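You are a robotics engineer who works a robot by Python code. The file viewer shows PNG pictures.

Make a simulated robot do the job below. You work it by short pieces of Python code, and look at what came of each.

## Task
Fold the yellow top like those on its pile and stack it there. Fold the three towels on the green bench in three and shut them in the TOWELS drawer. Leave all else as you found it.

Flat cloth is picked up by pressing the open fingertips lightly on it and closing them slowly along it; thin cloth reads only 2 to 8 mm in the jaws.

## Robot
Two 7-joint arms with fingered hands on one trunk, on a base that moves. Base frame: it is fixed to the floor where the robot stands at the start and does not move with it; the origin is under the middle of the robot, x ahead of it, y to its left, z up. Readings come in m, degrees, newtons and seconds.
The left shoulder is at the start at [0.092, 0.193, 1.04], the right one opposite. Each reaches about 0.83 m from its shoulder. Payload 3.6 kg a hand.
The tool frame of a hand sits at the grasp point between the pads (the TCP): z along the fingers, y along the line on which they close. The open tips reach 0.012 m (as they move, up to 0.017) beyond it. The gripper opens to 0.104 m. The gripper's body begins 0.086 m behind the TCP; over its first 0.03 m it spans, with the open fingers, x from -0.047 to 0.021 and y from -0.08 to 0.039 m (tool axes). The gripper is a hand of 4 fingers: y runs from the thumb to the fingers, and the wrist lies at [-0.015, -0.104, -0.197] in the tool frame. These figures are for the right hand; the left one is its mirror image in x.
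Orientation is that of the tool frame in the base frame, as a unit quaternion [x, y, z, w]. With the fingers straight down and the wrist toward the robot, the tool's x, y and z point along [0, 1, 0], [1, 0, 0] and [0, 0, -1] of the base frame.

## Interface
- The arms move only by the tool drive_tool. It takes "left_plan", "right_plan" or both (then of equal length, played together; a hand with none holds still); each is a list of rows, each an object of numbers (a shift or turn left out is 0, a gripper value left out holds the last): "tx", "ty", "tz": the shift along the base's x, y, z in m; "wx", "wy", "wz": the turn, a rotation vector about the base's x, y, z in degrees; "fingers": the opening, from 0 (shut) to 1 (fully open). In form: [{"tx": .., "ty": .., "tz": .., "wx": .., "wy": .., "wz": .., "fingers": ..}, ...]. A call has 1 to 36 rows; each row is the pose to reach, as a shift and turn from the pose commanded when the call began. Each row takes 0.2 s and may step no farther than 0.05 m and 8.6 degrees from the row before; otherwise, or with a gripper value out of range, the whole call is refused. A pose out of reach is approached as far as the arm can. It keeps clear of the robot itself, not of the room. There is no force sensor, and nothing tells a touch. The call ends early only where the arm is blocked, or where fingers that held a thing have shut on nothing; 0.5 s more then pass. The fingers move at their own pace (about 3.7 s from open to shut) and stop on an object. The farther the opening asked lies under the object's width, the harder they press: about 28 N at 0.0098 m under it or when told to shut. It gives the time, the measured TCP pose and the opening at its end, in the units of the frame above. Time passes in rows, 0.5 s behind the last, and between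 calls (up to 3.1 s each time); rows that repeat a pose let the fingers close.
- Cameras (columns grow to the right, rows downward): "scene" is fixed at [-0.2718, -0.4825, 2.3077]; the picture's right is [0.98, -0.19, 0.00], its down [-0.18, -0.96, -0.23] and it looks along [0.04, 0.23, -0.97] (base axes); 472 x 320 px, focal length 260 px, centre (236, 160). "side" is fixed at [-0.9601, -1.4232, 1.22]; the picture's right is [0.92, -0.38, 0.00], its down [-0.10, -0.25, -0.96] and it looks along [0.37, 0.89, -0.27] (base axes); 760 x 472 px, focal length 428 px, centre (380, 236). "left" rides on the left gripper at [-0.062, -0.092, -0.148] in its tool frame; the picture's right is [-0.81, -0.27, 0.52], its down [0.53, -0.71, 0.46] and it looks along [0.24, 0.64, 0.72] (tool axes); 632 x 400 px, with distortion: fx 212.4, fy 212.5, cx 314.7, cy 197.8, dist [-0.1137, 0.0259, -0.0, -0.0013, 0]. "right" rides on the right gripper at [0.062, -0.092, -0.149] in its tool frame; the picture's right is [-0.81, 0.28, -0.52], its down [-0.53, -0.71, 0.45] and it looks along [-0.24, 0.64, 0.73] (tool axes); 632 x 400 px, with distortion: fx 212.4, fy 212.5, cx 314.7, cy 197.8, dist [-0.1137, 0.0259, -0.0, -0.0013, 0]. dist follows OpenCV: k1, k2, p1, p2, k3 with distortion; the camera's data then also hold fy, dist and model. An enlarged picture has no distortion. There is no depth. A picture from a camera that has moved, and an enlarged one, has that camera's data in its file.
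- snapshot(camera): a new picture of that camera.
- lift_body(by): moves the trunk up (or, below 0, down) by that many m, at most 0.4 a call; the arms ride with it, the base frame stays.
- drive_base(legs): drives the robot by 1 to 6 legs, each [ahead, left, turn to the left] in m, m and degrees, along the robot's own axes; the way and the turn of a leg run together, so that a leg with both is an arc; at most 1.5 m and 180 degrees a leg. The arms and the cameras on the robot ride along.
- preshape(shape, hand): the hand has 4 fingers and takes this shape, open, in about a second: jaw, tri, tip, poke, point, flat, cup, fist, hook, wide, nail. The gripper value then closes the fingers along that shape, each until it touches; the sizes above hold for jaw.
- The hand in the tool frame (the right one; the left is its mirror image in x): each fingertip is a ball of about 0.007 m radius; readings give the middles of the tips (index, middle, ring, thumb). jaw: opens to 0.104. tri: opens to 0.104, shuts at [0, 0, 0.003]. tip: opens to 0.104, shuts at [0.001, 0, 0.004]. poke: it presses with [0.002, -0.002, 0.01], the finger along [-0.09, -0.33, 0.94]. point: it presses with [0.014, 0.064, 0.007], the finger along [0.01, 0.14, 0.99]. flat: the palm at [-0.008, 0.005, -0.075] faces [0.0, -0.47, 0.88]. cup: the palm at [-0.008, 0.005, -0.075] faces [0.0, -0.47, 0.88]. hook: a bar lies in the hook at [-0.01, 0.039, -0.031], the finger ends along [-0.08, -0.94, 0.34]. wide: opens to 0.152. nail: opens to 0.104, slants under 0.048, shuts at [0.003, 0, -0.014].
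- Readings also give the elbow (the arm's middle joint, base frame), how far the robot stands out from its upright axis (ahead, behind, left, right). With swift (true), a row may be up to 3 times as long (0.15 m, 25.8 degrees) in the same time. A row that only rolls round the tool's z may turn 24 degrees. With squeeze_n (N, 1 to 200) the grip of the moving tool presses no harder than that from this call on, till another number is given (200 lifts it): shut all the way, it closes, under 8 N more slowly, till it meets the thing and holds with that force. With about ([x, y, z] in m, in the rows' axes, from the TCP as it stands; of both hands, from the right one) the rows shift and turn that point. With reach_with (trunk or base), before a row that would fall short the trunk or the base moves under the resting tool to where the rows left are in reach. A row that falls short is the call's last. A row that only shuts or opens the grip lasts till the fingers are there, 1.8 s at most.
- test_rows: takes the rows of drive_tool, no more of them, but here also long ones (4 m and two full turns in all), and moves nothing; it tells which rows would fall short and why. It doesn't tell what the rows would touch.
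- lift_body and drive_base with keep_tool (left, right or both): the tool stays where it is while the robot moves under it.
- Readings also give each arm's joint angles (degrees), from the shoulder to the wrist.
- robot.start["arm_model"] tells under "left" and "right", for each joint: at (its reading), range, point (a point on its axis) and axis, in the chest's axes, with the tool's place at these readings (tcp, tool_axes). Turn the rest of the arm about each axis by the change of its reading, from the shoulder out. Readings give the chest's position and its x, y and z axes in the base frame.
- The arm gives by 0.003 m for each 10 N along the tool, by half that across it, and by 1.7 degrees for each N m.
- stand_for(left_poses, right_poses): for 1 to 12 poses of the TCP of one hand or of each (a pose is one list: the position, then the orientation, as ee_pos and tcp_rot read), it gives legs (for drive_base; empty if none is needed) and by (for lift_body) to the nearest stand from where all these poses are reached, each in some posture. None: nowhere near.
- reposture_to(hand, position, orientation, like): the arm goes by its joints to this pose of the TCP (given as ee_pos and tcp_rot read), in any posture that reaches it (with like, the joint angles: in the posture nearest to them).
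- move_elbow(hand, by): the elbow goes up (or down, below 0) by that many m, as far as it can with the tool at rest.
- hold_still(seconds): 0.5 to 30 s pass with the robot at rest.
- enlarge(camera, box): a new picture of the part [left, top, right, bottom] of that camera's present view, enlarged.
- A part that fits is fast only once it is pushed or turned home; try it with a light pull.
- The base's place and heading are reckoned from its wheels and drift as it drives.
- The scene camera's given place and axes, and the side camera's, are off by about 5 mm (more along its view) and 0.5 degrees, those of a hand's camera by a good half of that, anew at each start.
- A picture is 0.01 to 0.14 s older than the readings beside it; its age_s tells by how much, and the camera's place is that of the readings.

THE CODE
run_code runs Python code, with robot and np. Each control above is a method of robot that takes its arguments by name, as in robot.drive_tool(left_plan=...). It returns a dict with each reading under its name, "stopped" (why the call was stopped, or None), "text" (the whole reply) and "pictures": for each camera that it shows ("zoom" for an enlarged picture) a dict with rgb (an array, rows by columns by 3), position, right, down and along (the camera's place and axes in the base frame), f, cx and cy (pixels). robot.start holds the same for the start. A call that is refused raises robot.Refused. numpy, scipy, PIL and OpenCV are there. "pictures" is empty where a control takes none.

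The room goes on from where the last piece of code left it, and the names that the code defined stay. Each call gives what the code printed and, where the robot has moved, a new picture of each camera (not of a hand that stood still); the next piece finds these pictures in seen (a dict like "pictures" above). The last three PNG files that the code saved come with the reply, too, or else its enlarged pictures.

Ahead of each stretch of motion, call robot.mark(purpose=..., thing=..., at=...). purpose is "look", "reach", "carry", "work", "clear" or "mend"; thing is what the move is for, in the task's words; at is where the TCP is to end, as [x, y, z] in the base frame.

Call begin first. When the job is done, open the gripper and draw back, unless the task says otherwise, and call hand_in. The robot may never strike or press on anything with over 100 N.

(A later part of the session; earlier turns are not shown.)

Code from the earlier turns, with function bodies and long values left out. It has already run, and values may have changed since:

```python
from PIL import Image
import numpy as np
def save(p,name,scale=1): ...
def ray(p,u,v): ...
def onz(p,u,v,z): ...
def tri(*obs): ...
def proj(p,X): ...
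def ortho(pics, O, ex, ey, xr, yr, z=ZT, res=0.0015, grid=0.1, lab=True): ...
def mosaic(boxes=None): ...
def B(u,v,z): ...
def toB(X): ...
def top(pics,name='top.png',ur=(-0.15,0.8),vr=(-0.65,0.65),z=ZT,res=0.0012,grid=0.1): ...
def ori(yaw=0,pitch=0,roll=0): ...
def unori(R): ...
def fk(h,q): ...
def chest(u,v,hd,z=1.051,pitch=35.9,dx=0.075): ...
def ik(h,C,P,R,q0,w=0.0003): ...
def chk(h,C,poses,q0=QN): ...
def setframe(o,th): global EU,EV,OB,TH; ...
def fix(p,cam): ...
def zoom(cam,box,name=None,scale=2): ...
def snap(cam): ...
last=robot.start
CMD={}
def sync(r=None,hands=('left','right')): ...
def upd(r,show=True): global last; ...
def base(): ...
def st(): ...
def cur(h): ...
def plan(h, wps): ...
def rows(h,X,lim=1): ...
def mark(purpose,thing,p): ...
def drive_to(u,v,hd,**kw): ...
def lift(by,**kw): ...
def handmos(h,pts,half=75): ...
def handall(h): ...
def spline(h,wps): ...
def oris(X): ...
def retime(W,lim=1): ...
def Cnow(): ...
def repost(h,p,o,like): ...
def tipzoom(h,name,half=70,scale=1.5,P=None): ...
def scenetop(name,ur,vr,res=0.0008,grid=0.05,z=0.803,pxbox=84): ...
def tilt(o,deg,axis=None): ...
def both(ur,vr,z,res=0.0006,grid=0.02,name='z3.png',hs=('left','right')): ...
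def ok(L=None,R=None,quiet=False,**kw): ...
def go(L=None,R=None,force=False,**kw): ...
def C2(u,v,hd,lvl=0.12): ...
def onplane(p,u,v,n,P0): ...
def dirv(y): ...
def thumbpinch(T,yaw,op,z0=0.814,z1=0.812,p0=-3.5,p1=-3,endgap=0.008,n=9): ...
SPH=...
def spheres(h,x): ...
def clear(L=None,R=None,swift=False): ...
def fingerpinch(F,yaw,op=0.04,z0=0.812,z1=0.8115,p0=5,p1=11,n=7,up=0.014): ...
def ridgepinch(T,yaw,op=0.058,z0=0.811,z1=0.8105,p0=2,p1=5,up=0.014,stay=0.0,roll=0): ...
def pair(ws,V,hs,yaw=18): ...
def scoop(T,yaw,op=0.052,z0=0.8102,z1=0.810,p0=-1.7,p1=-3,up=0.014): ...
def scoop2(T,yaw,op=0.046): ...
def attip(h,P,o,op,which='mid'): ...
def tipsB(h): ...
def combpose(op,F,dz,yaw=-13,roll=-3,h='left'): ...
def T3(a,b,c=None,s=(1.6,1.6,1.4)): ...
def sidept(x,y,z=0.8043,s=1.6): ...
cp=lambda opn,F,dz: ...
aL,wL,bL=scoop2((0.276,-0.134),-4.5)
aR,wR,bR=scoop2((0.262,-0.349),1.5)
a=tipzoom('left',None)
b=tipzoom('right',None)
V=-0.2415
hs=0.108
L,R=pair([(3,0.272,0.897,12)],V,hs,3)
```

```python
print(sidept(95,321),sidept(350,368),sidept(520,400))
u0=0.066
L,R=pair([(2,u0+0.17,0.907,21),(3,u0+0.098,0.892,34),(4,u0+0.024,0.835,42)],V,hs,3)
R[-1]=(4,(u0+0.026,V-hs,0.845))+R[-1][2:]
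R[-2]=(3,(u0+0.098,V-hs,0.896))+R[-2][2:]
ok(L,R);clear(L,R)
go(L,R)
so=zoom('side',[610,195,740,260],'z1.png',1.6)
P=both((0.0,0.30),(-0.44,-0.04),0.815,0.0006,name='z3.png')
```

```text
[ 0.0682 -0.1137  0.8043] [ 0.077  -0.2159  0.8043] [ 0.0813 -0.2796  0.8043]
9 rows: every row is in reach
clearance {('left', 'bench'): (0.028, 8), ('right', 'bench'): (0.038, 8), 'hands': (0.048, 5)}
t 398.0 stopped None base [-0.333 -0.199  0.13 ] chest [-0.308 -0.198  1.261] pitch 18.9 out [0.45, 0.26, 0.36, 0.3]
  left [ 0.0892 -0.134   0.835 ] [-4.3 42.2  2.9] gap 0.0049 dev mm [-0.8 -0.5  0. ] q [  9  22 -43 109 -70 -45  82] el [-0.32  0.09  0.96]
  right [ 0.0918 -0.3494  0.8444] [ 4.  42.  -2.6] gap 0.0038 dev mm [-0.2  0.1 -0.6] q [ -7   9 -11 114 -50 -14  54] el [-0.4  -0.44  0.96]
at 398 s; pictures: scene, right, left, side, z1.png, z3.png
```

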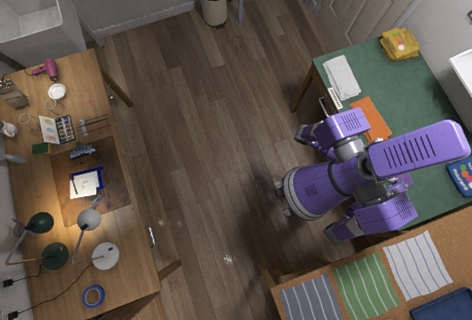

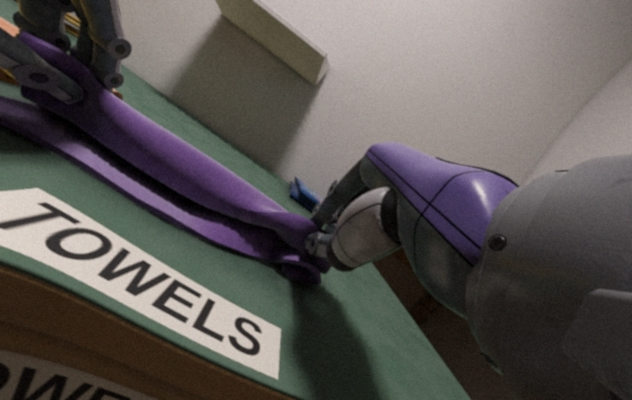

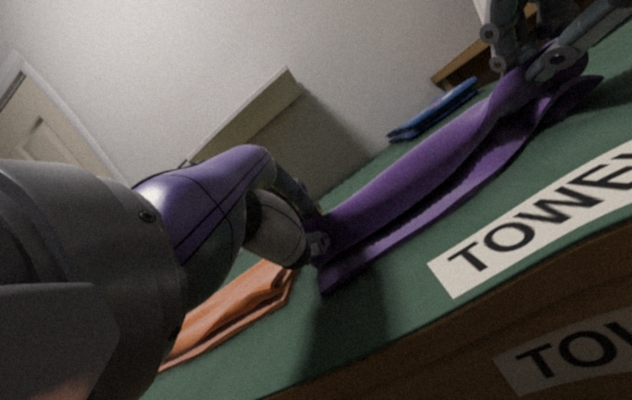

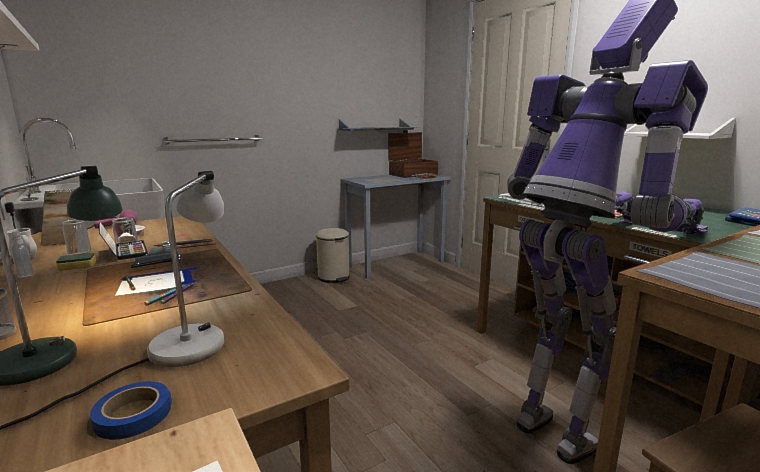

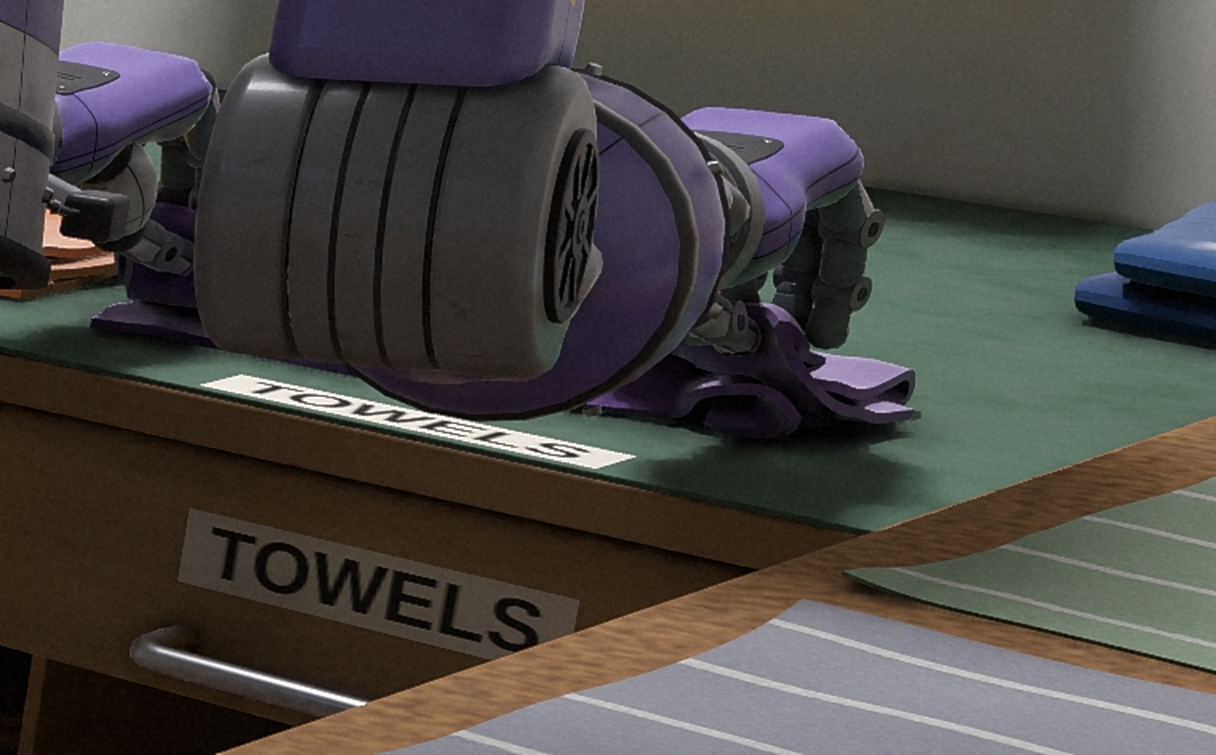

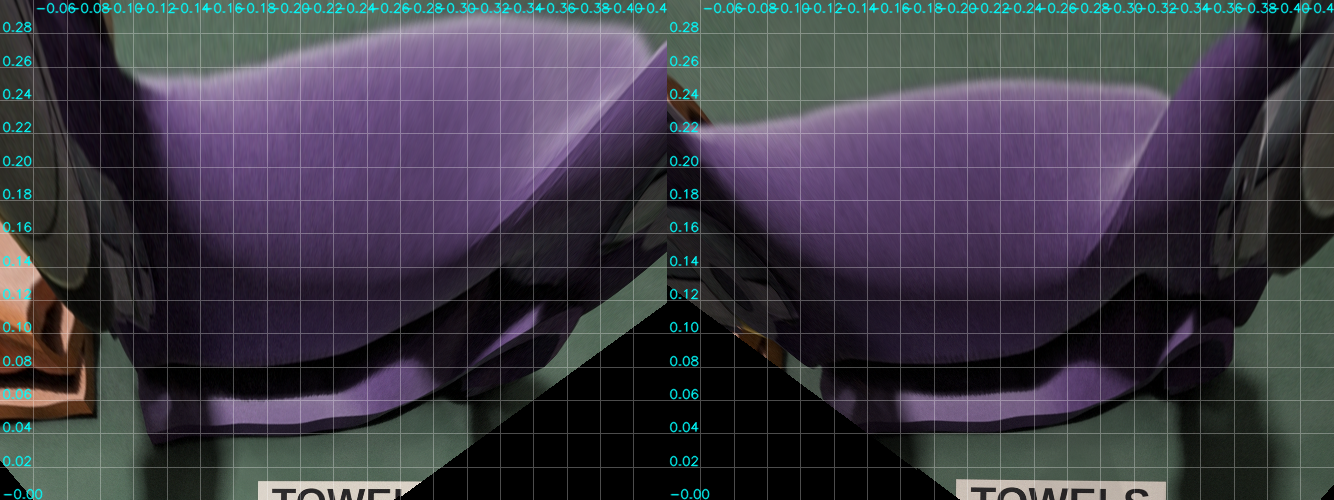

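```python
L,R=pair([(3,u0+0.012,0.835,40,0.018),(3,u0-0.03,0.836,31,0.024),(3,u0-0.036,0.885,18,0.024),(2,u0-0.036,0.915,10,0.03)],V,hs,3)
for i,dz in enumerate((0.011,0.010,0.004,0)): R[i]=(R[i][0],(R[i][1][0]+0.002,R[i][1][1],R[i][1][2]+dz))+R[i][2:]
ok(L,R);clear(L,R)
mark('clear','purple towel',R[-1][1])
go(L,R)
so=zoom('side',[610,195,740,260],'z1.png',1.6)
P=both((-0.06,0.30),(-0.44,-0.04),0.815,0.0006,name='z3.png')
```

```text
11 rows: every row is in reach
clearance {('left', 'bench'): (0.028, 0), ('right', 'bench'): (0.039, 0), 'hands': (0.048, 10)}
t 400.8 stopped None base [-0.333 -0.199  0.13 ] chest [-0.307 -0.198  1.261] pitch 19.0 out [0.42, 0.26, 0.35, 0.41]
  left [ 0.0294 -0.1338  0.9149] [-3.3 10.2  0.5] gap 0.0294 dev mm [-0.6 -0.3 -0.1] q [ 17  19 -40 139 -16 -88  38] el [-0.27  0.08  0.95]
  right [ 0.0315 -0.3497  0.9148] [ 2.8  9.9 -0.4] gap 0.0289 dev mm [-0.5 -0.2 -0.2] q [  8  29 -21 143  -2 -80  33] el [-0.31 -0.53  0.98]
at 401 s; pictures: scene, right, left, side, z1.png, z3.png
```

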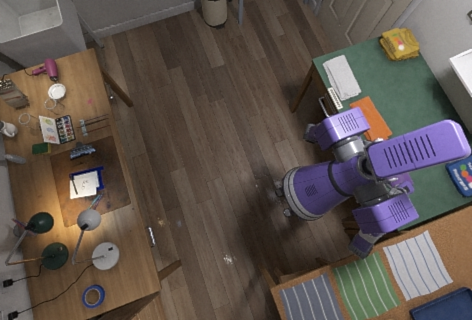

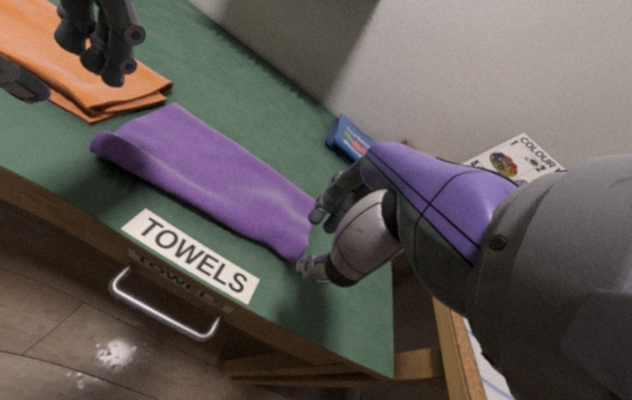

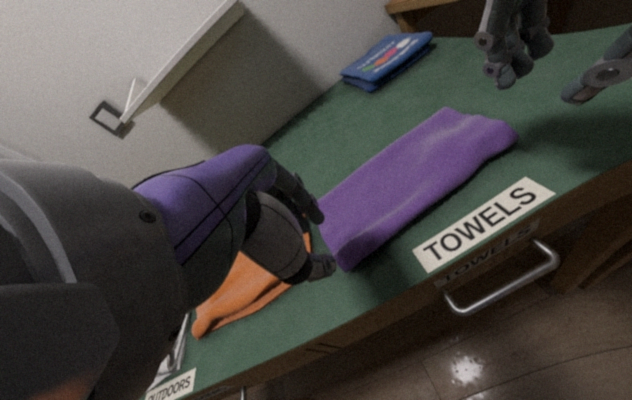

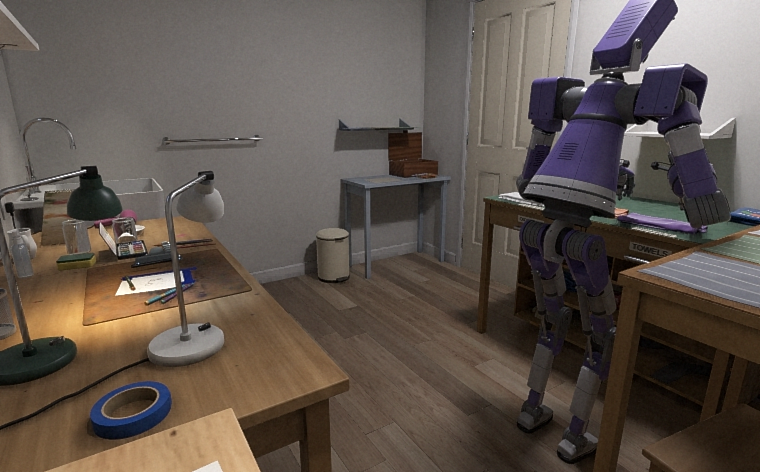

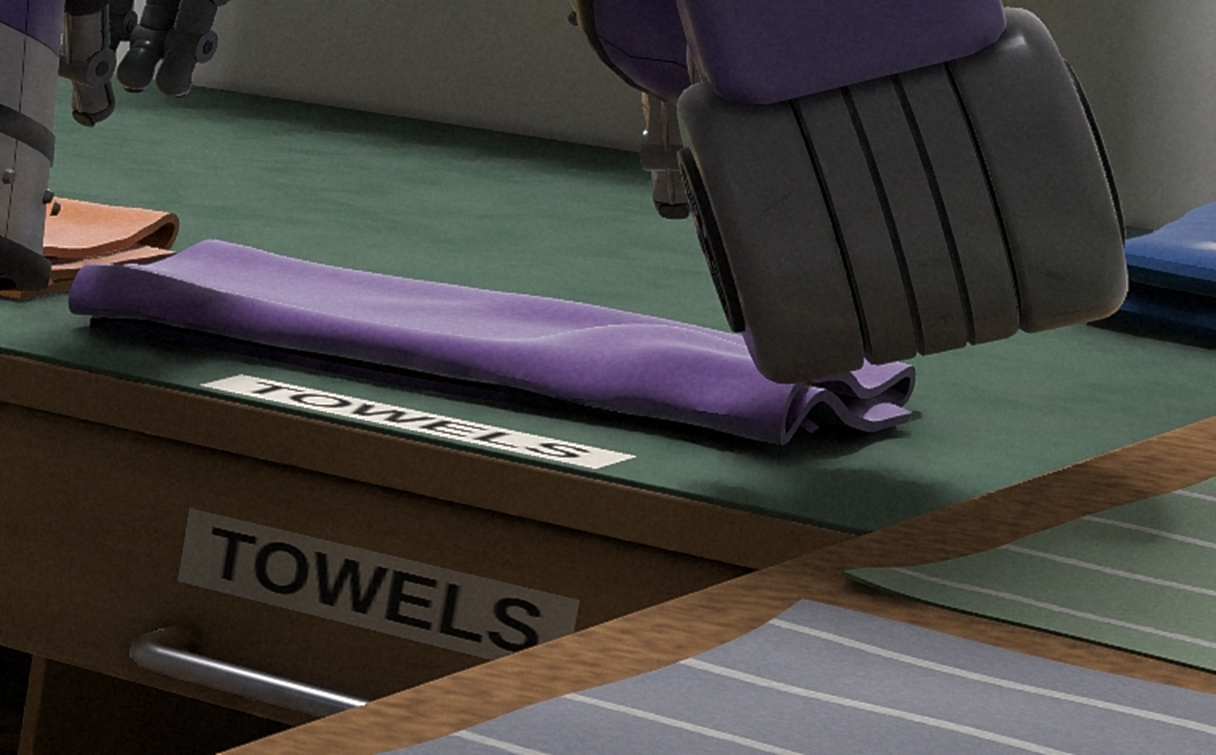

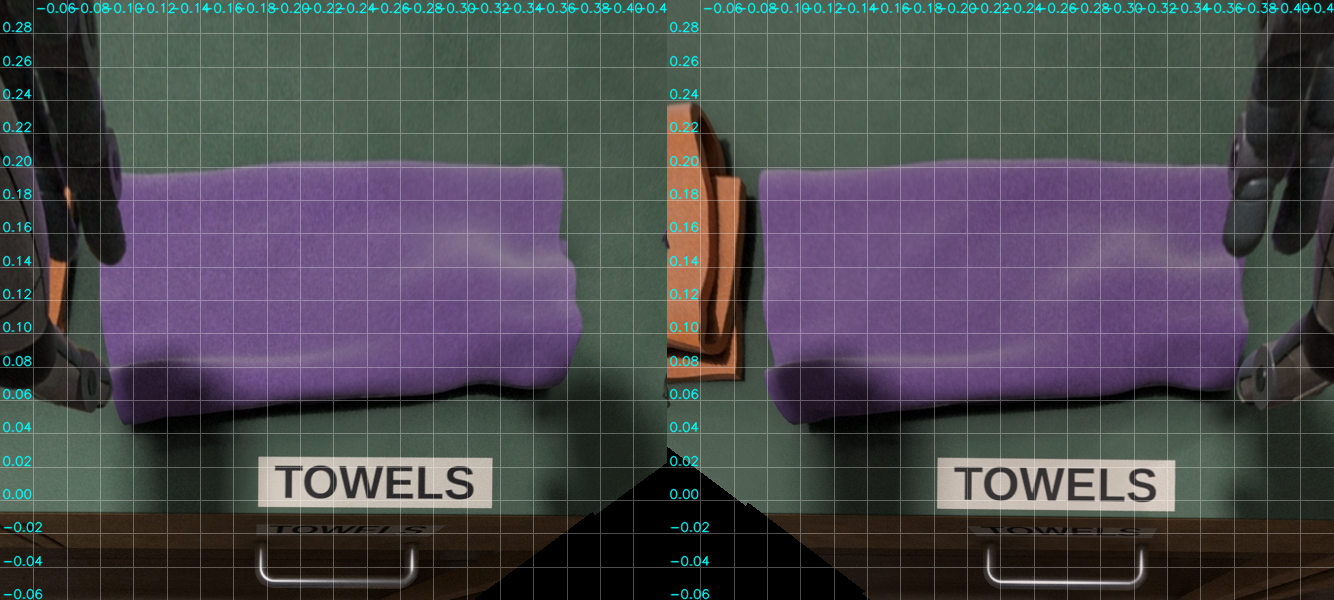

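```python
oa=zoom('left',[410,210,590,340],'z1.png',1.6);ob=zoom('right',[85,230,265,360],'z2.png',1.6)
so=zoom('side',[590,225,700,295],'z3.png',1.6)
print(oa['rgb'].shape,ob['rgb'].shape,so['rgb'].shape)
```

```text
(396, 632, 3) (396, 632, 3) (472, 760, 3)
at 401 s; pictures: z1.png, z2.png, z3.png
```

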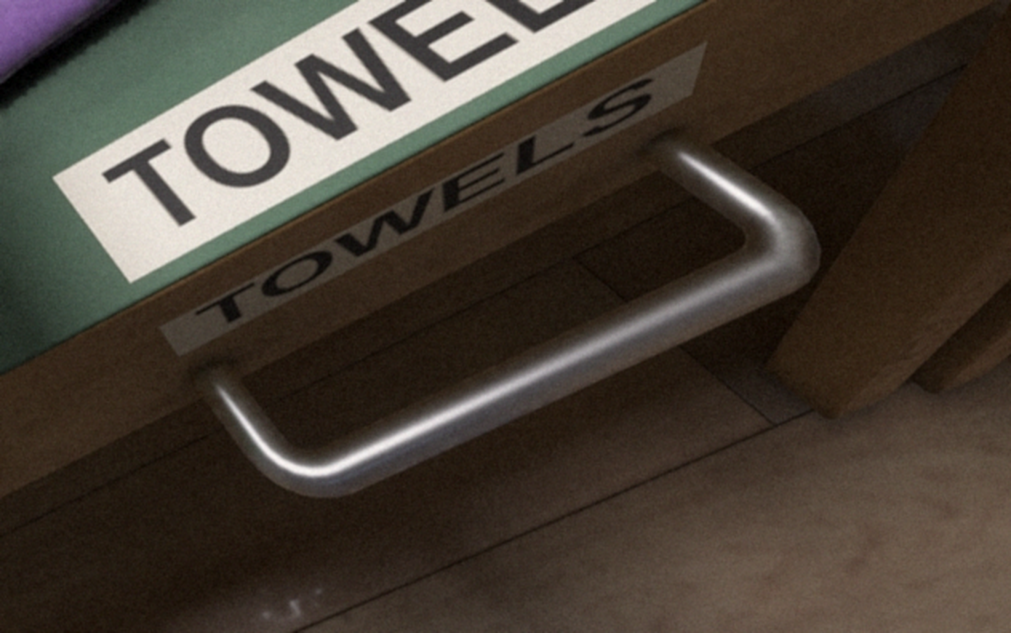

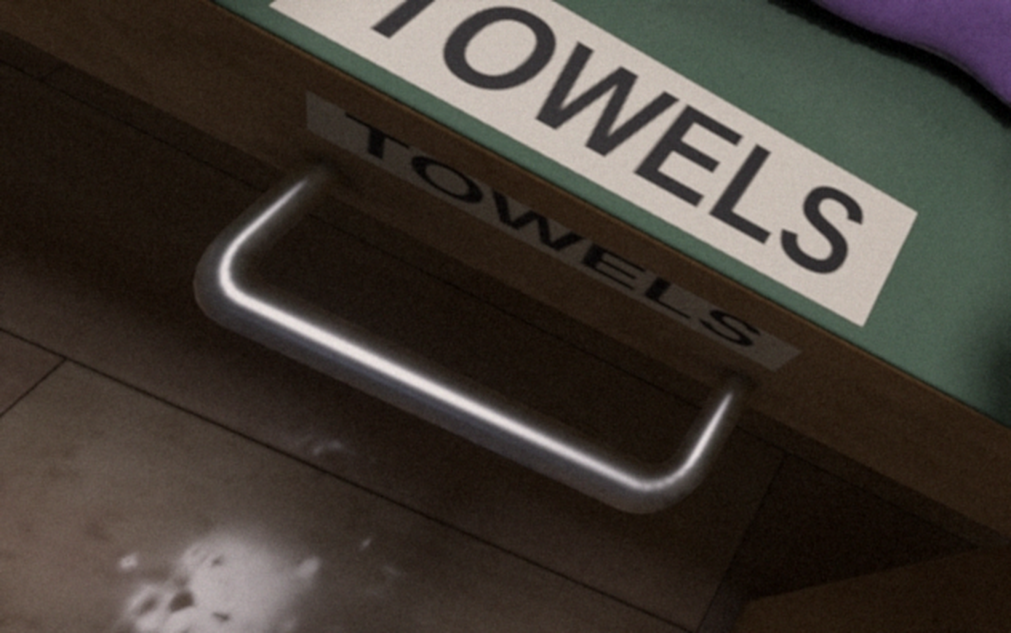

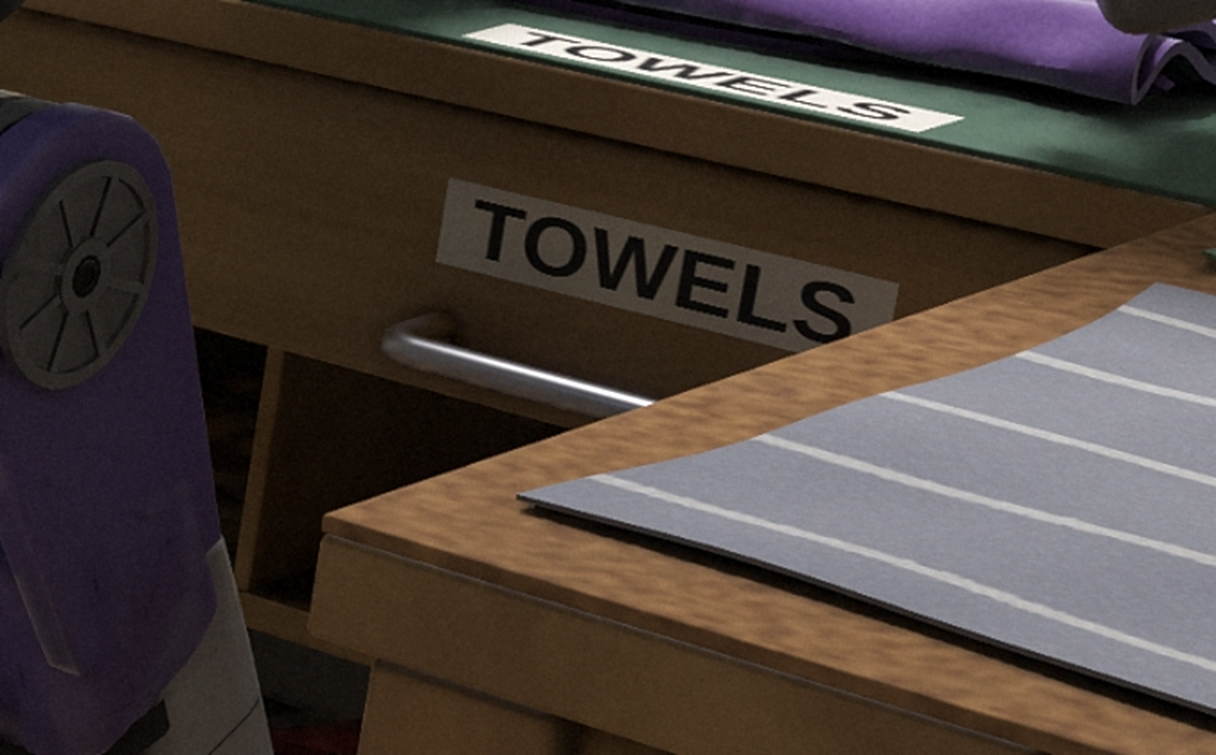

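```python
s=(1.6,1.6,1.6)
print('label TL');T3((160,326),(306,91),(449,178),s)
print('label BL');T3((179,356),(307,131),(436,261),s)
print('label TR');T3((707,41),(801,350),(899,283),s)
print('label BR');T3((692,92),(779,371),None,s)
print('top label BL');T3((131,283),(270,6),(464,37),s)
print('root L');T3((212,377),(318,178),(440,324),s)
print('root R');T3((668,152),(735,387),None,s)
print('corner L');T3((305,474),(220,280),(398,344),s)
print('corner R');T3((786,250),(662,487),None,s)
def onu(p,x,y,u,s=1.6):
    o,d=ray(p,x/s,y/s);o2=toB(o);d2=toB(o+d)-o2;return (o2+d2*(u-o2[0])/d2[0]).round(4)
print('face bottom',onu(oa,0,497,0.010),onu(oa,980,10,0.010),onu(ob,0,20,0.010),onu(ob,1000,540,0.01))
print('side face bottom',onu(so,200,328,0.0),onu(so,570,428,0.0),'top underside',onu(so,0,5,-0.011),onu(so,1100,245,-0.011))
print(SPH)
print(robot.start['arm_model']['left'])
```

```text
label TL
hands [ 0.0096 -0.1958  0.7403] [0.0014, 0.0014] all [ 0.0074 -0.1958  0.7462] [0.0017, 0.0022, 0.0018]
label BL
hands [ 0.0097 -0.1956  0.7119] [0.0013, 0.0013] all [ 0.0086 -0.1952  0.7146] [0.0016, 0.0016, 0.0016]
label TR
hands [ 0.0098 -0.3479  0.7359] [0.0016, 0.0016] all [ 0.0064 -0.3441  0.7469] [0.0022, 0.0024, 0.0005]
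label BR
hands [ 0.0117 -0.3505  0.7029] [0.0014, 0.0014] 
top label BL
hands [ 0.002  -0.1952  0.798 ] [0.0006, 0.0006] all [ 0.0012 -0.1951  0.7999] [0.0008, 0.001, 0.0009]
root L
hands [ 0.0081 -0.2005  0.6855] [0.0017, 0.0017] all [ 0.0061 -0.2008  0.6924] [0.0018, 0.0021, 0.001]
root R
hands [ 0.0088 -0.3438  0.6777] [0.0013, 0.0013] 
corner L
hands [-0.0247 -0.2046  0.6922] [0.0013, 0.0013] all [-0.0249 -0.2037  0.6913] [0.0019, 0.0012, 0.0017]
corner R
hands [-0.0238 -0.3384  0.6819] [0.0015, 0.0015] 
face bottom [ 0.01   -0.1188  0.6741] [ 0.01   -0.4306  0.6654] [ 0.01   -0.1037  0.6728] [ 0.01   -0.4722  0.6419]
side face bottom [ 0.     -0.1163  0.6687] [ 0.     -0.2525  0.6695] top underside [-0.011  -0.0263  0.7771] [-0.011  -0.4054  0.7798]
[((-0.015, -0.104, -0.197), 0.062), ((-0.012, -0.07, -0.155), 0.045), ((-0.012, 0, -0.1), 0.04), ((-0.012, 0.035, -0.062), 0.036), ((0.062, -0.092, -0.149), 0.027), ((0, -0.04, -0.06), 0.025)]
{'at': [114.09, 14.17, -69.83, 97.16, 43.59, -98.34, 70.66], 'range': [[-66.0, 170.0], [-23.0, 147.0], [-147.0, 147.0], [2.0, 144.0], [-164.0, 164.0], [-115.0, 115.0], [-172.0, 172.0]], 'point': [[0.02, 0.1246, 0.0], [0.02, 0.1926, 0.0], [0.1028, 0.2155, 0.037], [0.2982, 0.2425, 0.1354], [0.3202, 0.1602, 0.1812], [0.312, -0.0226, 0.2509], [0.3645, -0.0226, 0.2347]], 'axis': [[0.0, -1.0, 0.0], [-0.4082, 0.0, 0.9129], [-0.8851, -0.2448, -0.3958], [0.4603, -0.3344, -0.8224], [0.0419, 0.9335, -0.3561], [-0.278, -0.3314, -0.9016], [-0.9556, -0.0001, 0.2947]], 'slides': [False, False, False, False, False, False, False], 'tcp': [0.5122, -0.0376, 0.1522], 'tool_axes': [[-0.0002, 1.0, -0.0003], [0.8104, 0.0003, 0.5858], [0.5858, -0.0001, -0.8104]]}
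at 401 s; pictures: none, as the robot has not moved
```

```python
def shifted(W,du,dv): return None if W is None else [(w[0],(w[1][0]-du,w[1][1]-dv,w[1][2]))+tuple(w[2:]) if len(w)>1 and w[1] is not None else w for w in W]
def oks(L,R,bu,bv):
    u,v,_=base();print('stand',bu,bv,end=': ');return ok(shifted(L,bu-u,bv-v),shifted(R,bu-u,bv-v))
for bu,bv in((-0.56,-0.2),(-0.56,-0.1),(-0.56,-0.04),(-0.60,-0.1)):
  for t in(35,):
    R=[(6,(-0.10,-0.28,0.80),(0,25,0),0.04),(4,(-0.028,-0.28,0.688),(0,t,0),0.04),(20,(-0.388,-0.28,0.688),(0,t,0),0.01)]
    oks(None,R,bu,bv)
```

```text
stand -0.56 -0.2: 30 rows: right hand would fall short: row 30 (row 30: the arm would meet the robot's body; short by 0.042 m and 0.0 degrees; no clear posture reaches the last pose from here; it does with the base 0.0 m ahead and 0.1 to the left; it does with the tool turned by [7.0, 12.0, 6.0] degrees about the base axes; with reach_with the robot looks for a place from which the rows are in reach)
stand -0.56 -0.1: 30 rows: every row is in reach
stand -0.56 -0.04: 30 rows: every row is in reach
stand -0.6 -0.1: 30 rows: every row is in reach
at 401 s; pictures: scene, side
```

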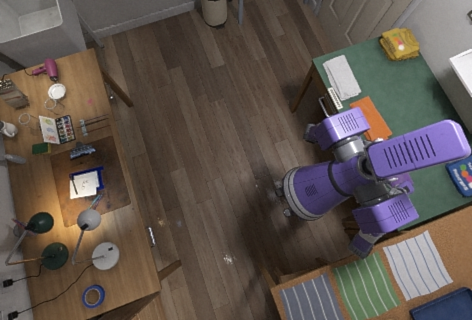

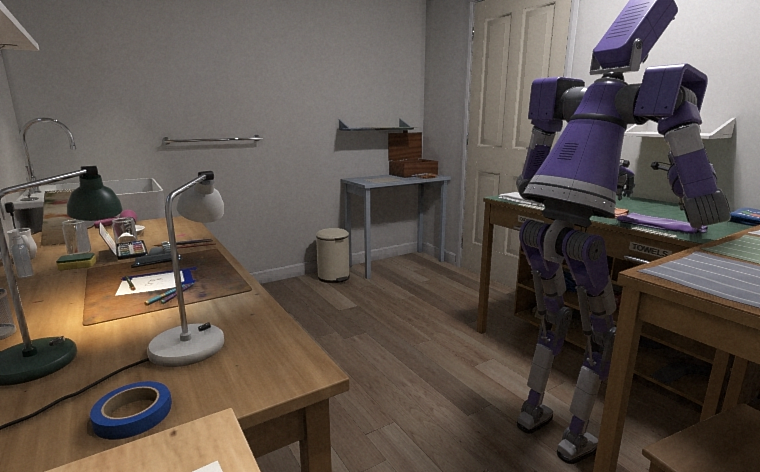

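```python
R=[(6,(-0.10,-0.28,0.80),(0,25,0),0.04),(4,(-0.028,-0.28,0.688),(0,35,0),0.04),(20,(-0.388,-0.28,0.688),(0,35,0),0.01)]
good=oks(None,R,-0.57,-0.13)
if good:
    mark('reach','TOWELS drawer',(-0.028,-0.275,0.688))
    drive_to(-0.57,-0.13,0)
    P=both((-0.1,0.30),(-0.60,0.0),0.801,0.0008,name='z3.png')
    oa=zoom('left',[300,120,480,250],'z1.png',1.6);ob=zoom('right',[150,130,330,260],'z2.png',1.6)
```

```text
stand -0.57 -0.13: 30 rows: every row is in reach
t 402.9 stopped None base [-0.57  -0.125 -0.17 ] chest [-0.546 -0.126  1.261] pitch 18.9 out [0.42, 0.26, 0.35, 0.41]
  left [-0.2086 -0.0629  0.9154] [-3.4 10.3  0.5] gap 0.0297 dev mm [0. 0. 0.] q [ 17  19 -40 139 -16 -88  38] el [-0.51  0.15  0.95]
  right [-0.2074 -0.2789  0.9149] [ 2.7 10.  -0.5] gap 0.0289 dev mm [0. 0. 0.] q [  8  29 -21 143  -2 -80  33] el [-0.55 -0.46  0.98]
at 403 s; pictures: scene, right, left, side, z3.png, z1.png, z2.png
```

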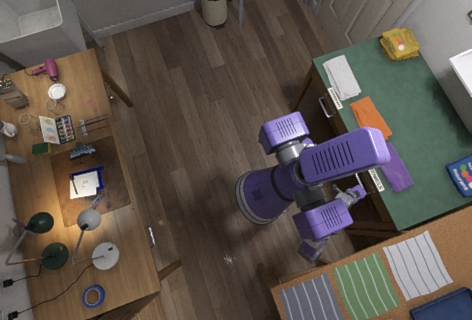

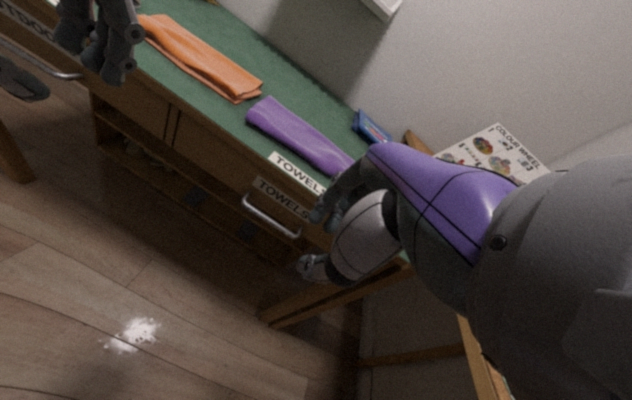

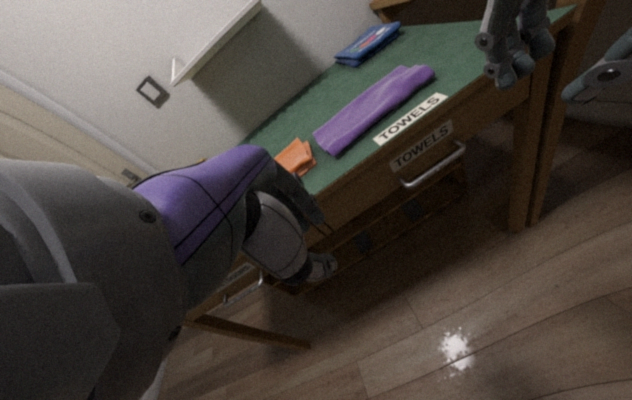

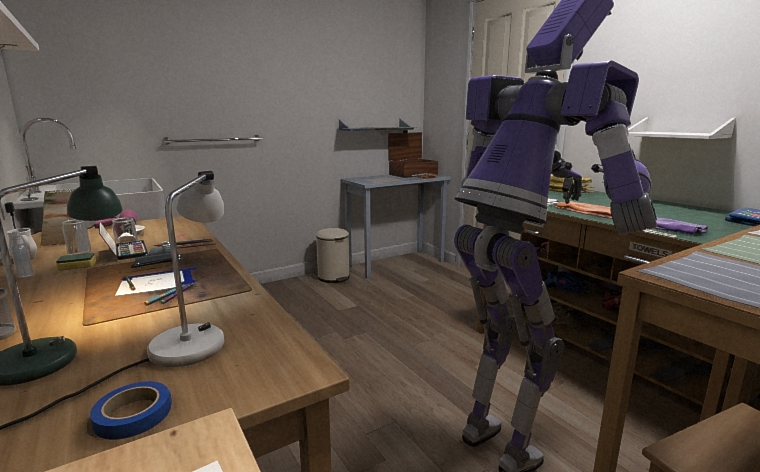

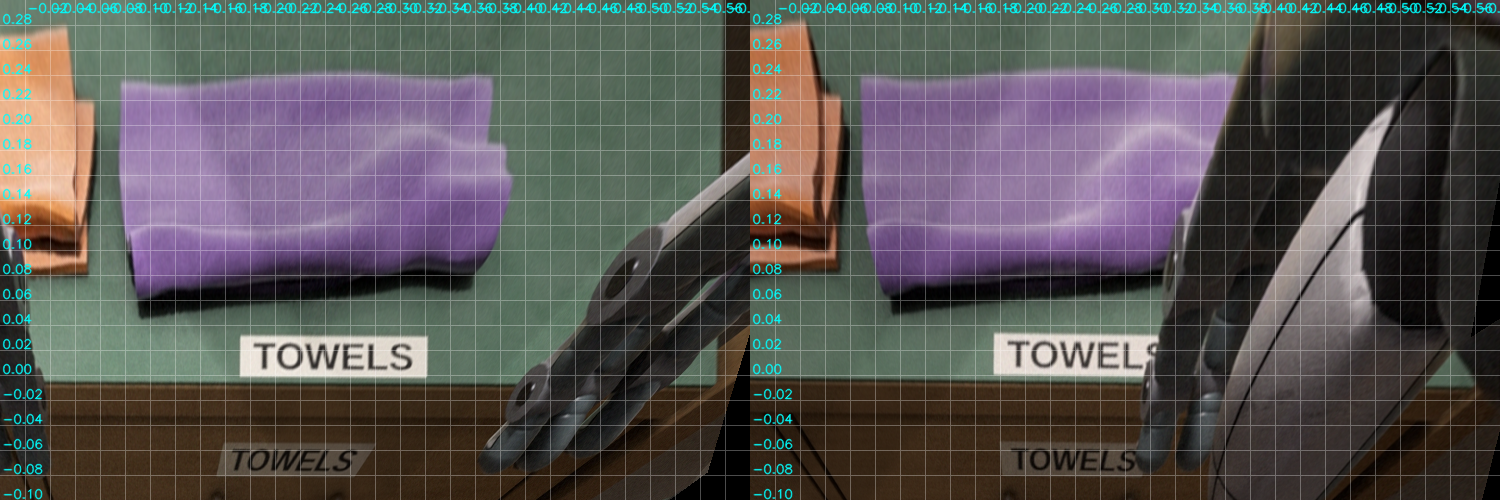

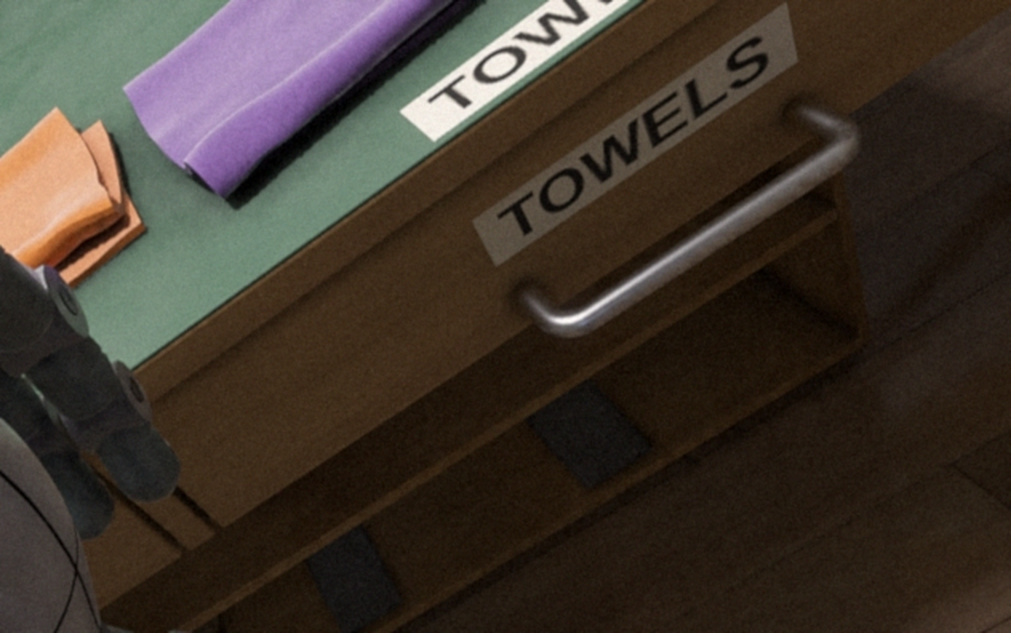

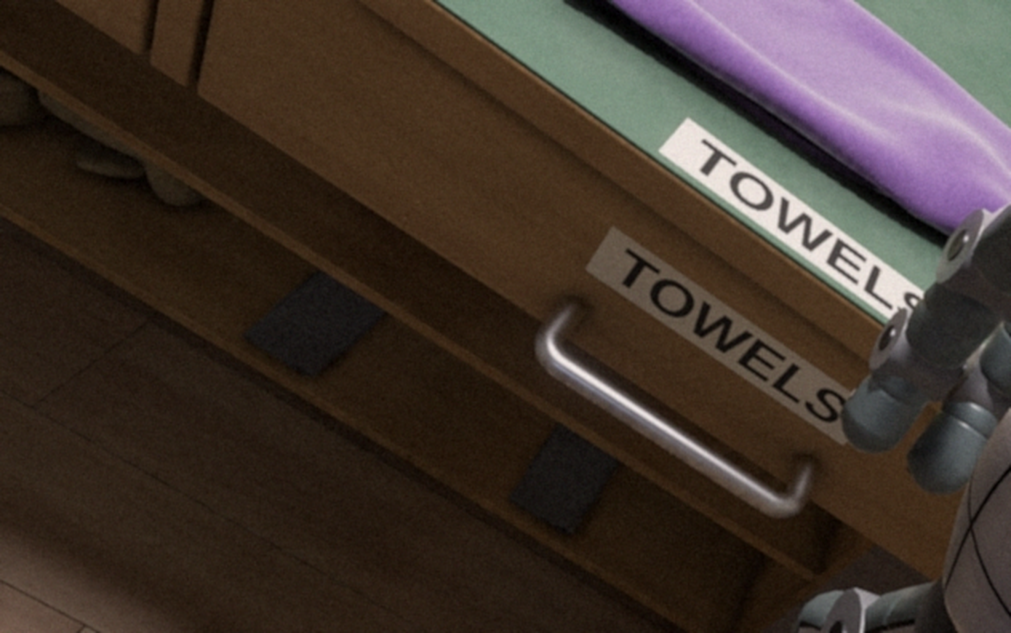

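```python
print('label BL');T3((497,265),(586,268));print('corner L');T3((562,322),(550,350));print('corner R');T3((843,140),(783,502));print('face BL');T3((225,525),(200,92))
R=[(5,(-0.115,-0.265,0.775),(0,36,0),0.03),(3,(-0.058,-0.262,0.717),(0,46,0),0.03),(3,(-0.0265,-0.262,0.685),(0,46,0),0.03)]
ok(None,R)
```

```text
label BL
hands [ 0.0143 -0.1941  0.7097] [0.0001, 0.0001] 
corner L
hands [-0.012  -0.2024  0.6789] [0.0012, 0.0012] 
corner R
hands [-0.0194 -0.3365  0.6855] [0.0009, 0.0009] 
face BL
hands [ 0.0113 -0.0085  0.6684] [0.0004, 0.0004] 
11 rows: every row is in reach
at 403 s; pictures: scene, side
```

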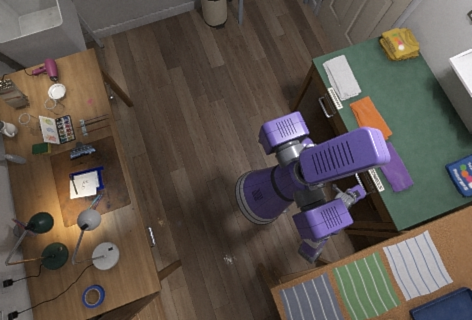

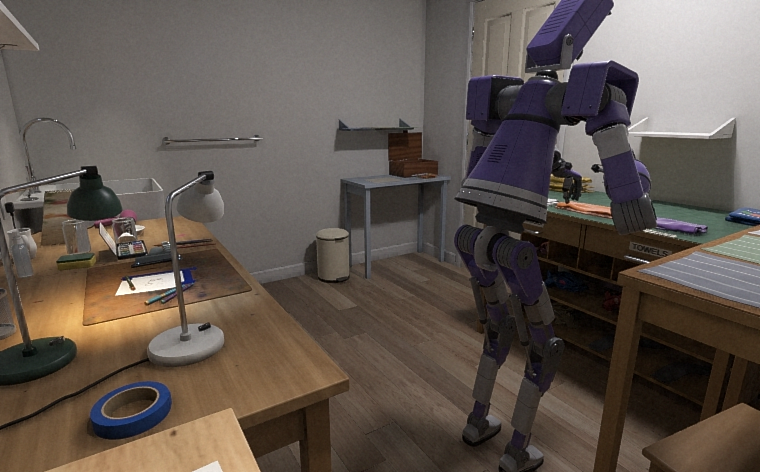

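```python
print(onu(oa,700,245,-0.028),onu(ob,665,435,-0.028),onu(oa,700,245,-0.025),onu(ob,665,435,-0.025))
```

```text
[-0.028  -0.2632  0.6911] [-0.028  -0.2686  0.6889] [-0.025  -0.2647  0.6876] [-0.025  -0.2691  0.6854]
at 403 s; pictures: none, as the robot has not moved
```

```python
R=[(5,(-0.115,-0.265,0.775),(0,36,0),0.03),(3,(-0.056,-0.262,0.717),(0,46,0),0.03),(3,(-0.024,-0.262,0.685),(0,46,0),0.03),(6,None,None,0.0)]
mark('reach','TOWELS drawer',(-0.024,-0.262,0.685))
go(None,R,squeeze_n=28)
print(np.round(tipsB('right'),4))
tipzoom('right','z1.png',60,1.4)
tipzoom('left','z2.png',45,1.4,P=(-0.03,-0.27,0.70))
so=zoom('side',[590,225,700,295],'z3.png',1.2)
```

```text
t 408.5 stopped None base [-0.571 -0.125 -0.17 ] chest [-0.545 -0.127  1.261] pitch 19.0 out [0.57, 0.26, 0.35, 0.3]
  left [-0.2076 -0.063   0.9153] [-3.4 10.2  0.5] gap 0.0297 dev mm [ 1.  -0.2 -0.1] q [ 18  19 -40 139 -16 -88  38] el [-0.51  0.15  0.95]
  right [-0.0233 -0.2619  0.6826] [ 0. 46.  0.] gap 0.0105 dev mm [ 0.7  0.1 -2.4] q [  39   11  -58   37 -104  -47  151] el [-0.41 -0.35  0.97]
[[-0.0182 -0.2592  0.6873]
 [-0.0165 -0.2728  0.6877]
 [-0.0169 -0.2891  0.6898]
 [-0.0268 -0.2609  0.6787]]
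at 409 s; pictures: scene, right, side, z1.png, z2.png, z3.png
```

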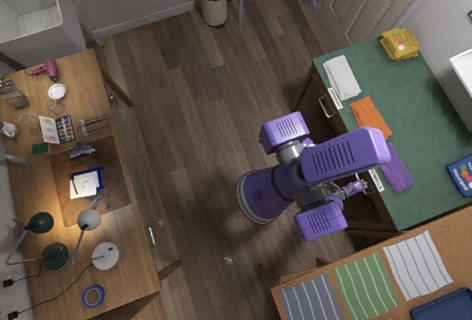

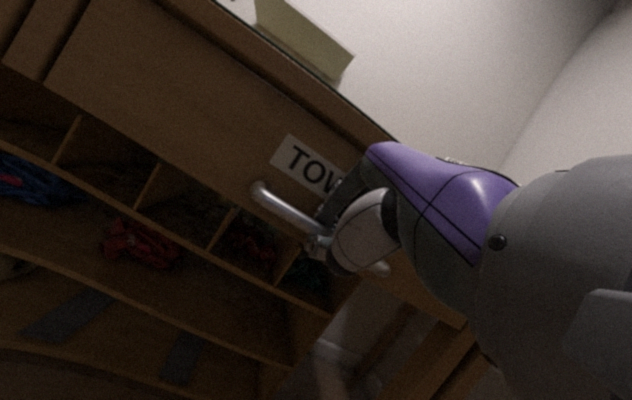

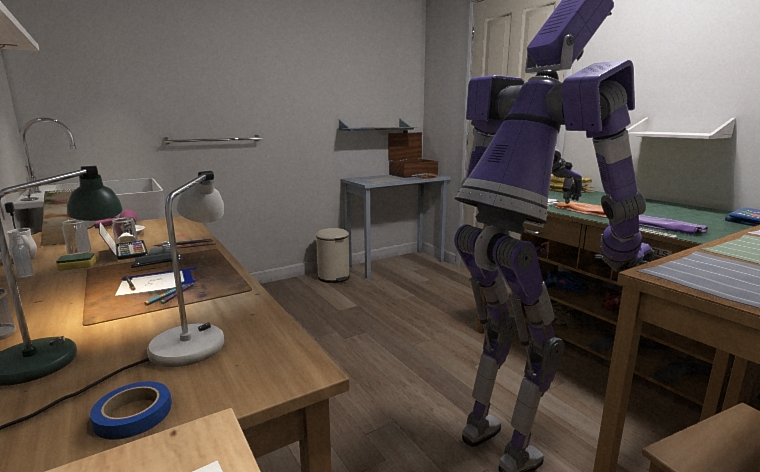

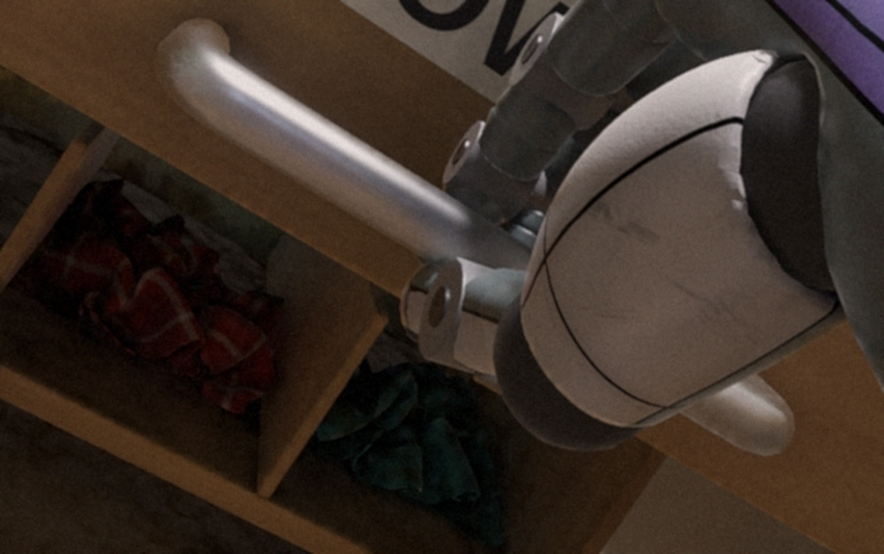

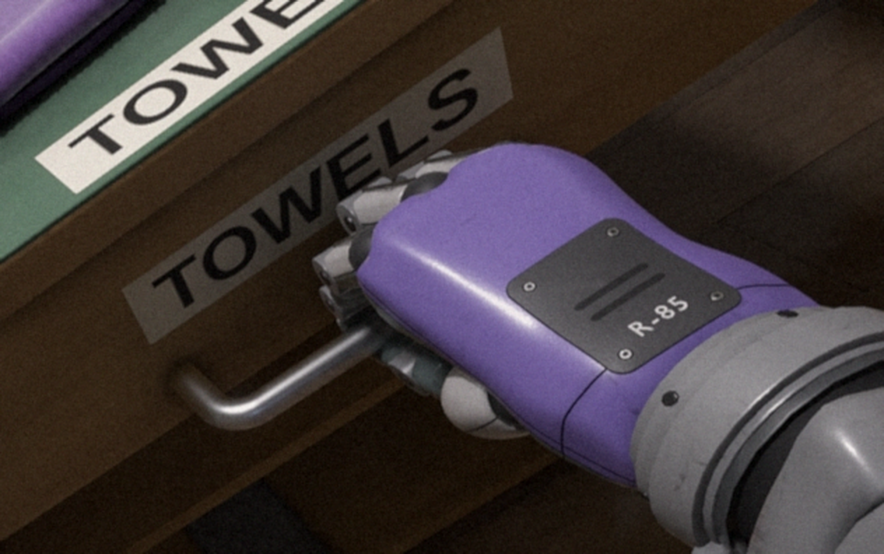

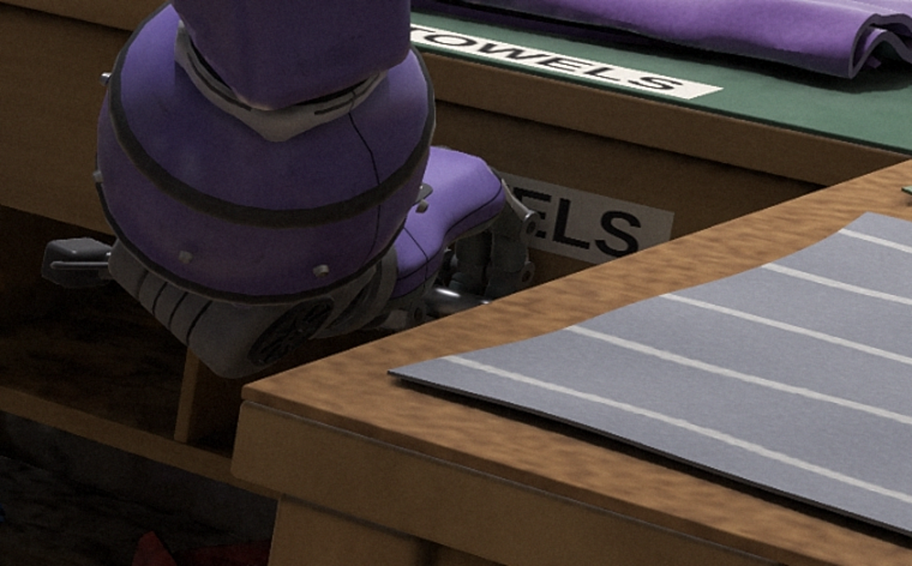

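```python
R1=[(4,(-0.054,-0.262,0.684),(0,46,0))]
R2=[(9,(-0.264,-0.262,0.684),(0,38,0))]
if ok(None,R1+R2+[(6,(-0.385,-0.262,0.684),(0,36,0))]):
    mark('work','TOWELS drawer',(-0.36,-0.262,0.684))
    go(None,R1)
    dev=np.linalg.norm(CMD['right'][0]-last['right_ee_pos'])
    if dev<0.005: go(None,R2)
    s=snap('left');save(s,'z1.png',2)
    zoom('scene',[300,120,440,260],'z2.png',2)
```

```text
19 rows: every row is in reach
t 409.8 stopped None base [-0.571 -0.125 -0.17 ] chest [-0.544 -0.127  1.261] pitch 19.0 out [0.54, 0.26, 0.35, 0.32]
  left [-0.2076 -0.0632  0.915 ] [-3.4 10.2  0.5] gap 0.0297 dev mm [ 1.1 -0.4 -0.4] q [ 17  19 -40 139 -16 -88  38] el [-0.51  0.15  0.95]
  right [-0.0512 -0.2635  0.6817] [-0.5 46.1  0.1] gap 0.0062 dev mm [ 2.8 -1.5 -2.3] q [  34   14  -56   46 -102  -48  146] el [-0.43 -0.37  0.96]
t 412.1 stopped None base [-0.571 -0.125 -0.17 ] chest [-0.545 -0.126  1.261] pitch 19.0 out [0.42, 0.26, 0.35, 0.4]
  left [-0.208  -0.0629  0.915 ] [-3.4 10.2  0.3] gap 0.0297 dev mm [ 0.6 -0.  -0.4] q [ 17  19 -40 139 -16 -88  38] el [-0.51  0.15  0.95]
  right [-0.2615 -0.2601  0.6799] [-0.1 38.   0. ] gap 0.0046 dev mm [ 2.5  1.9 -4.1] q [  4  28 -54  83 -95 -54 127] el [-0.58 -0.45  0.97]
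at 412 s; pictures: scene, right, side, z1.png, z2.png
```

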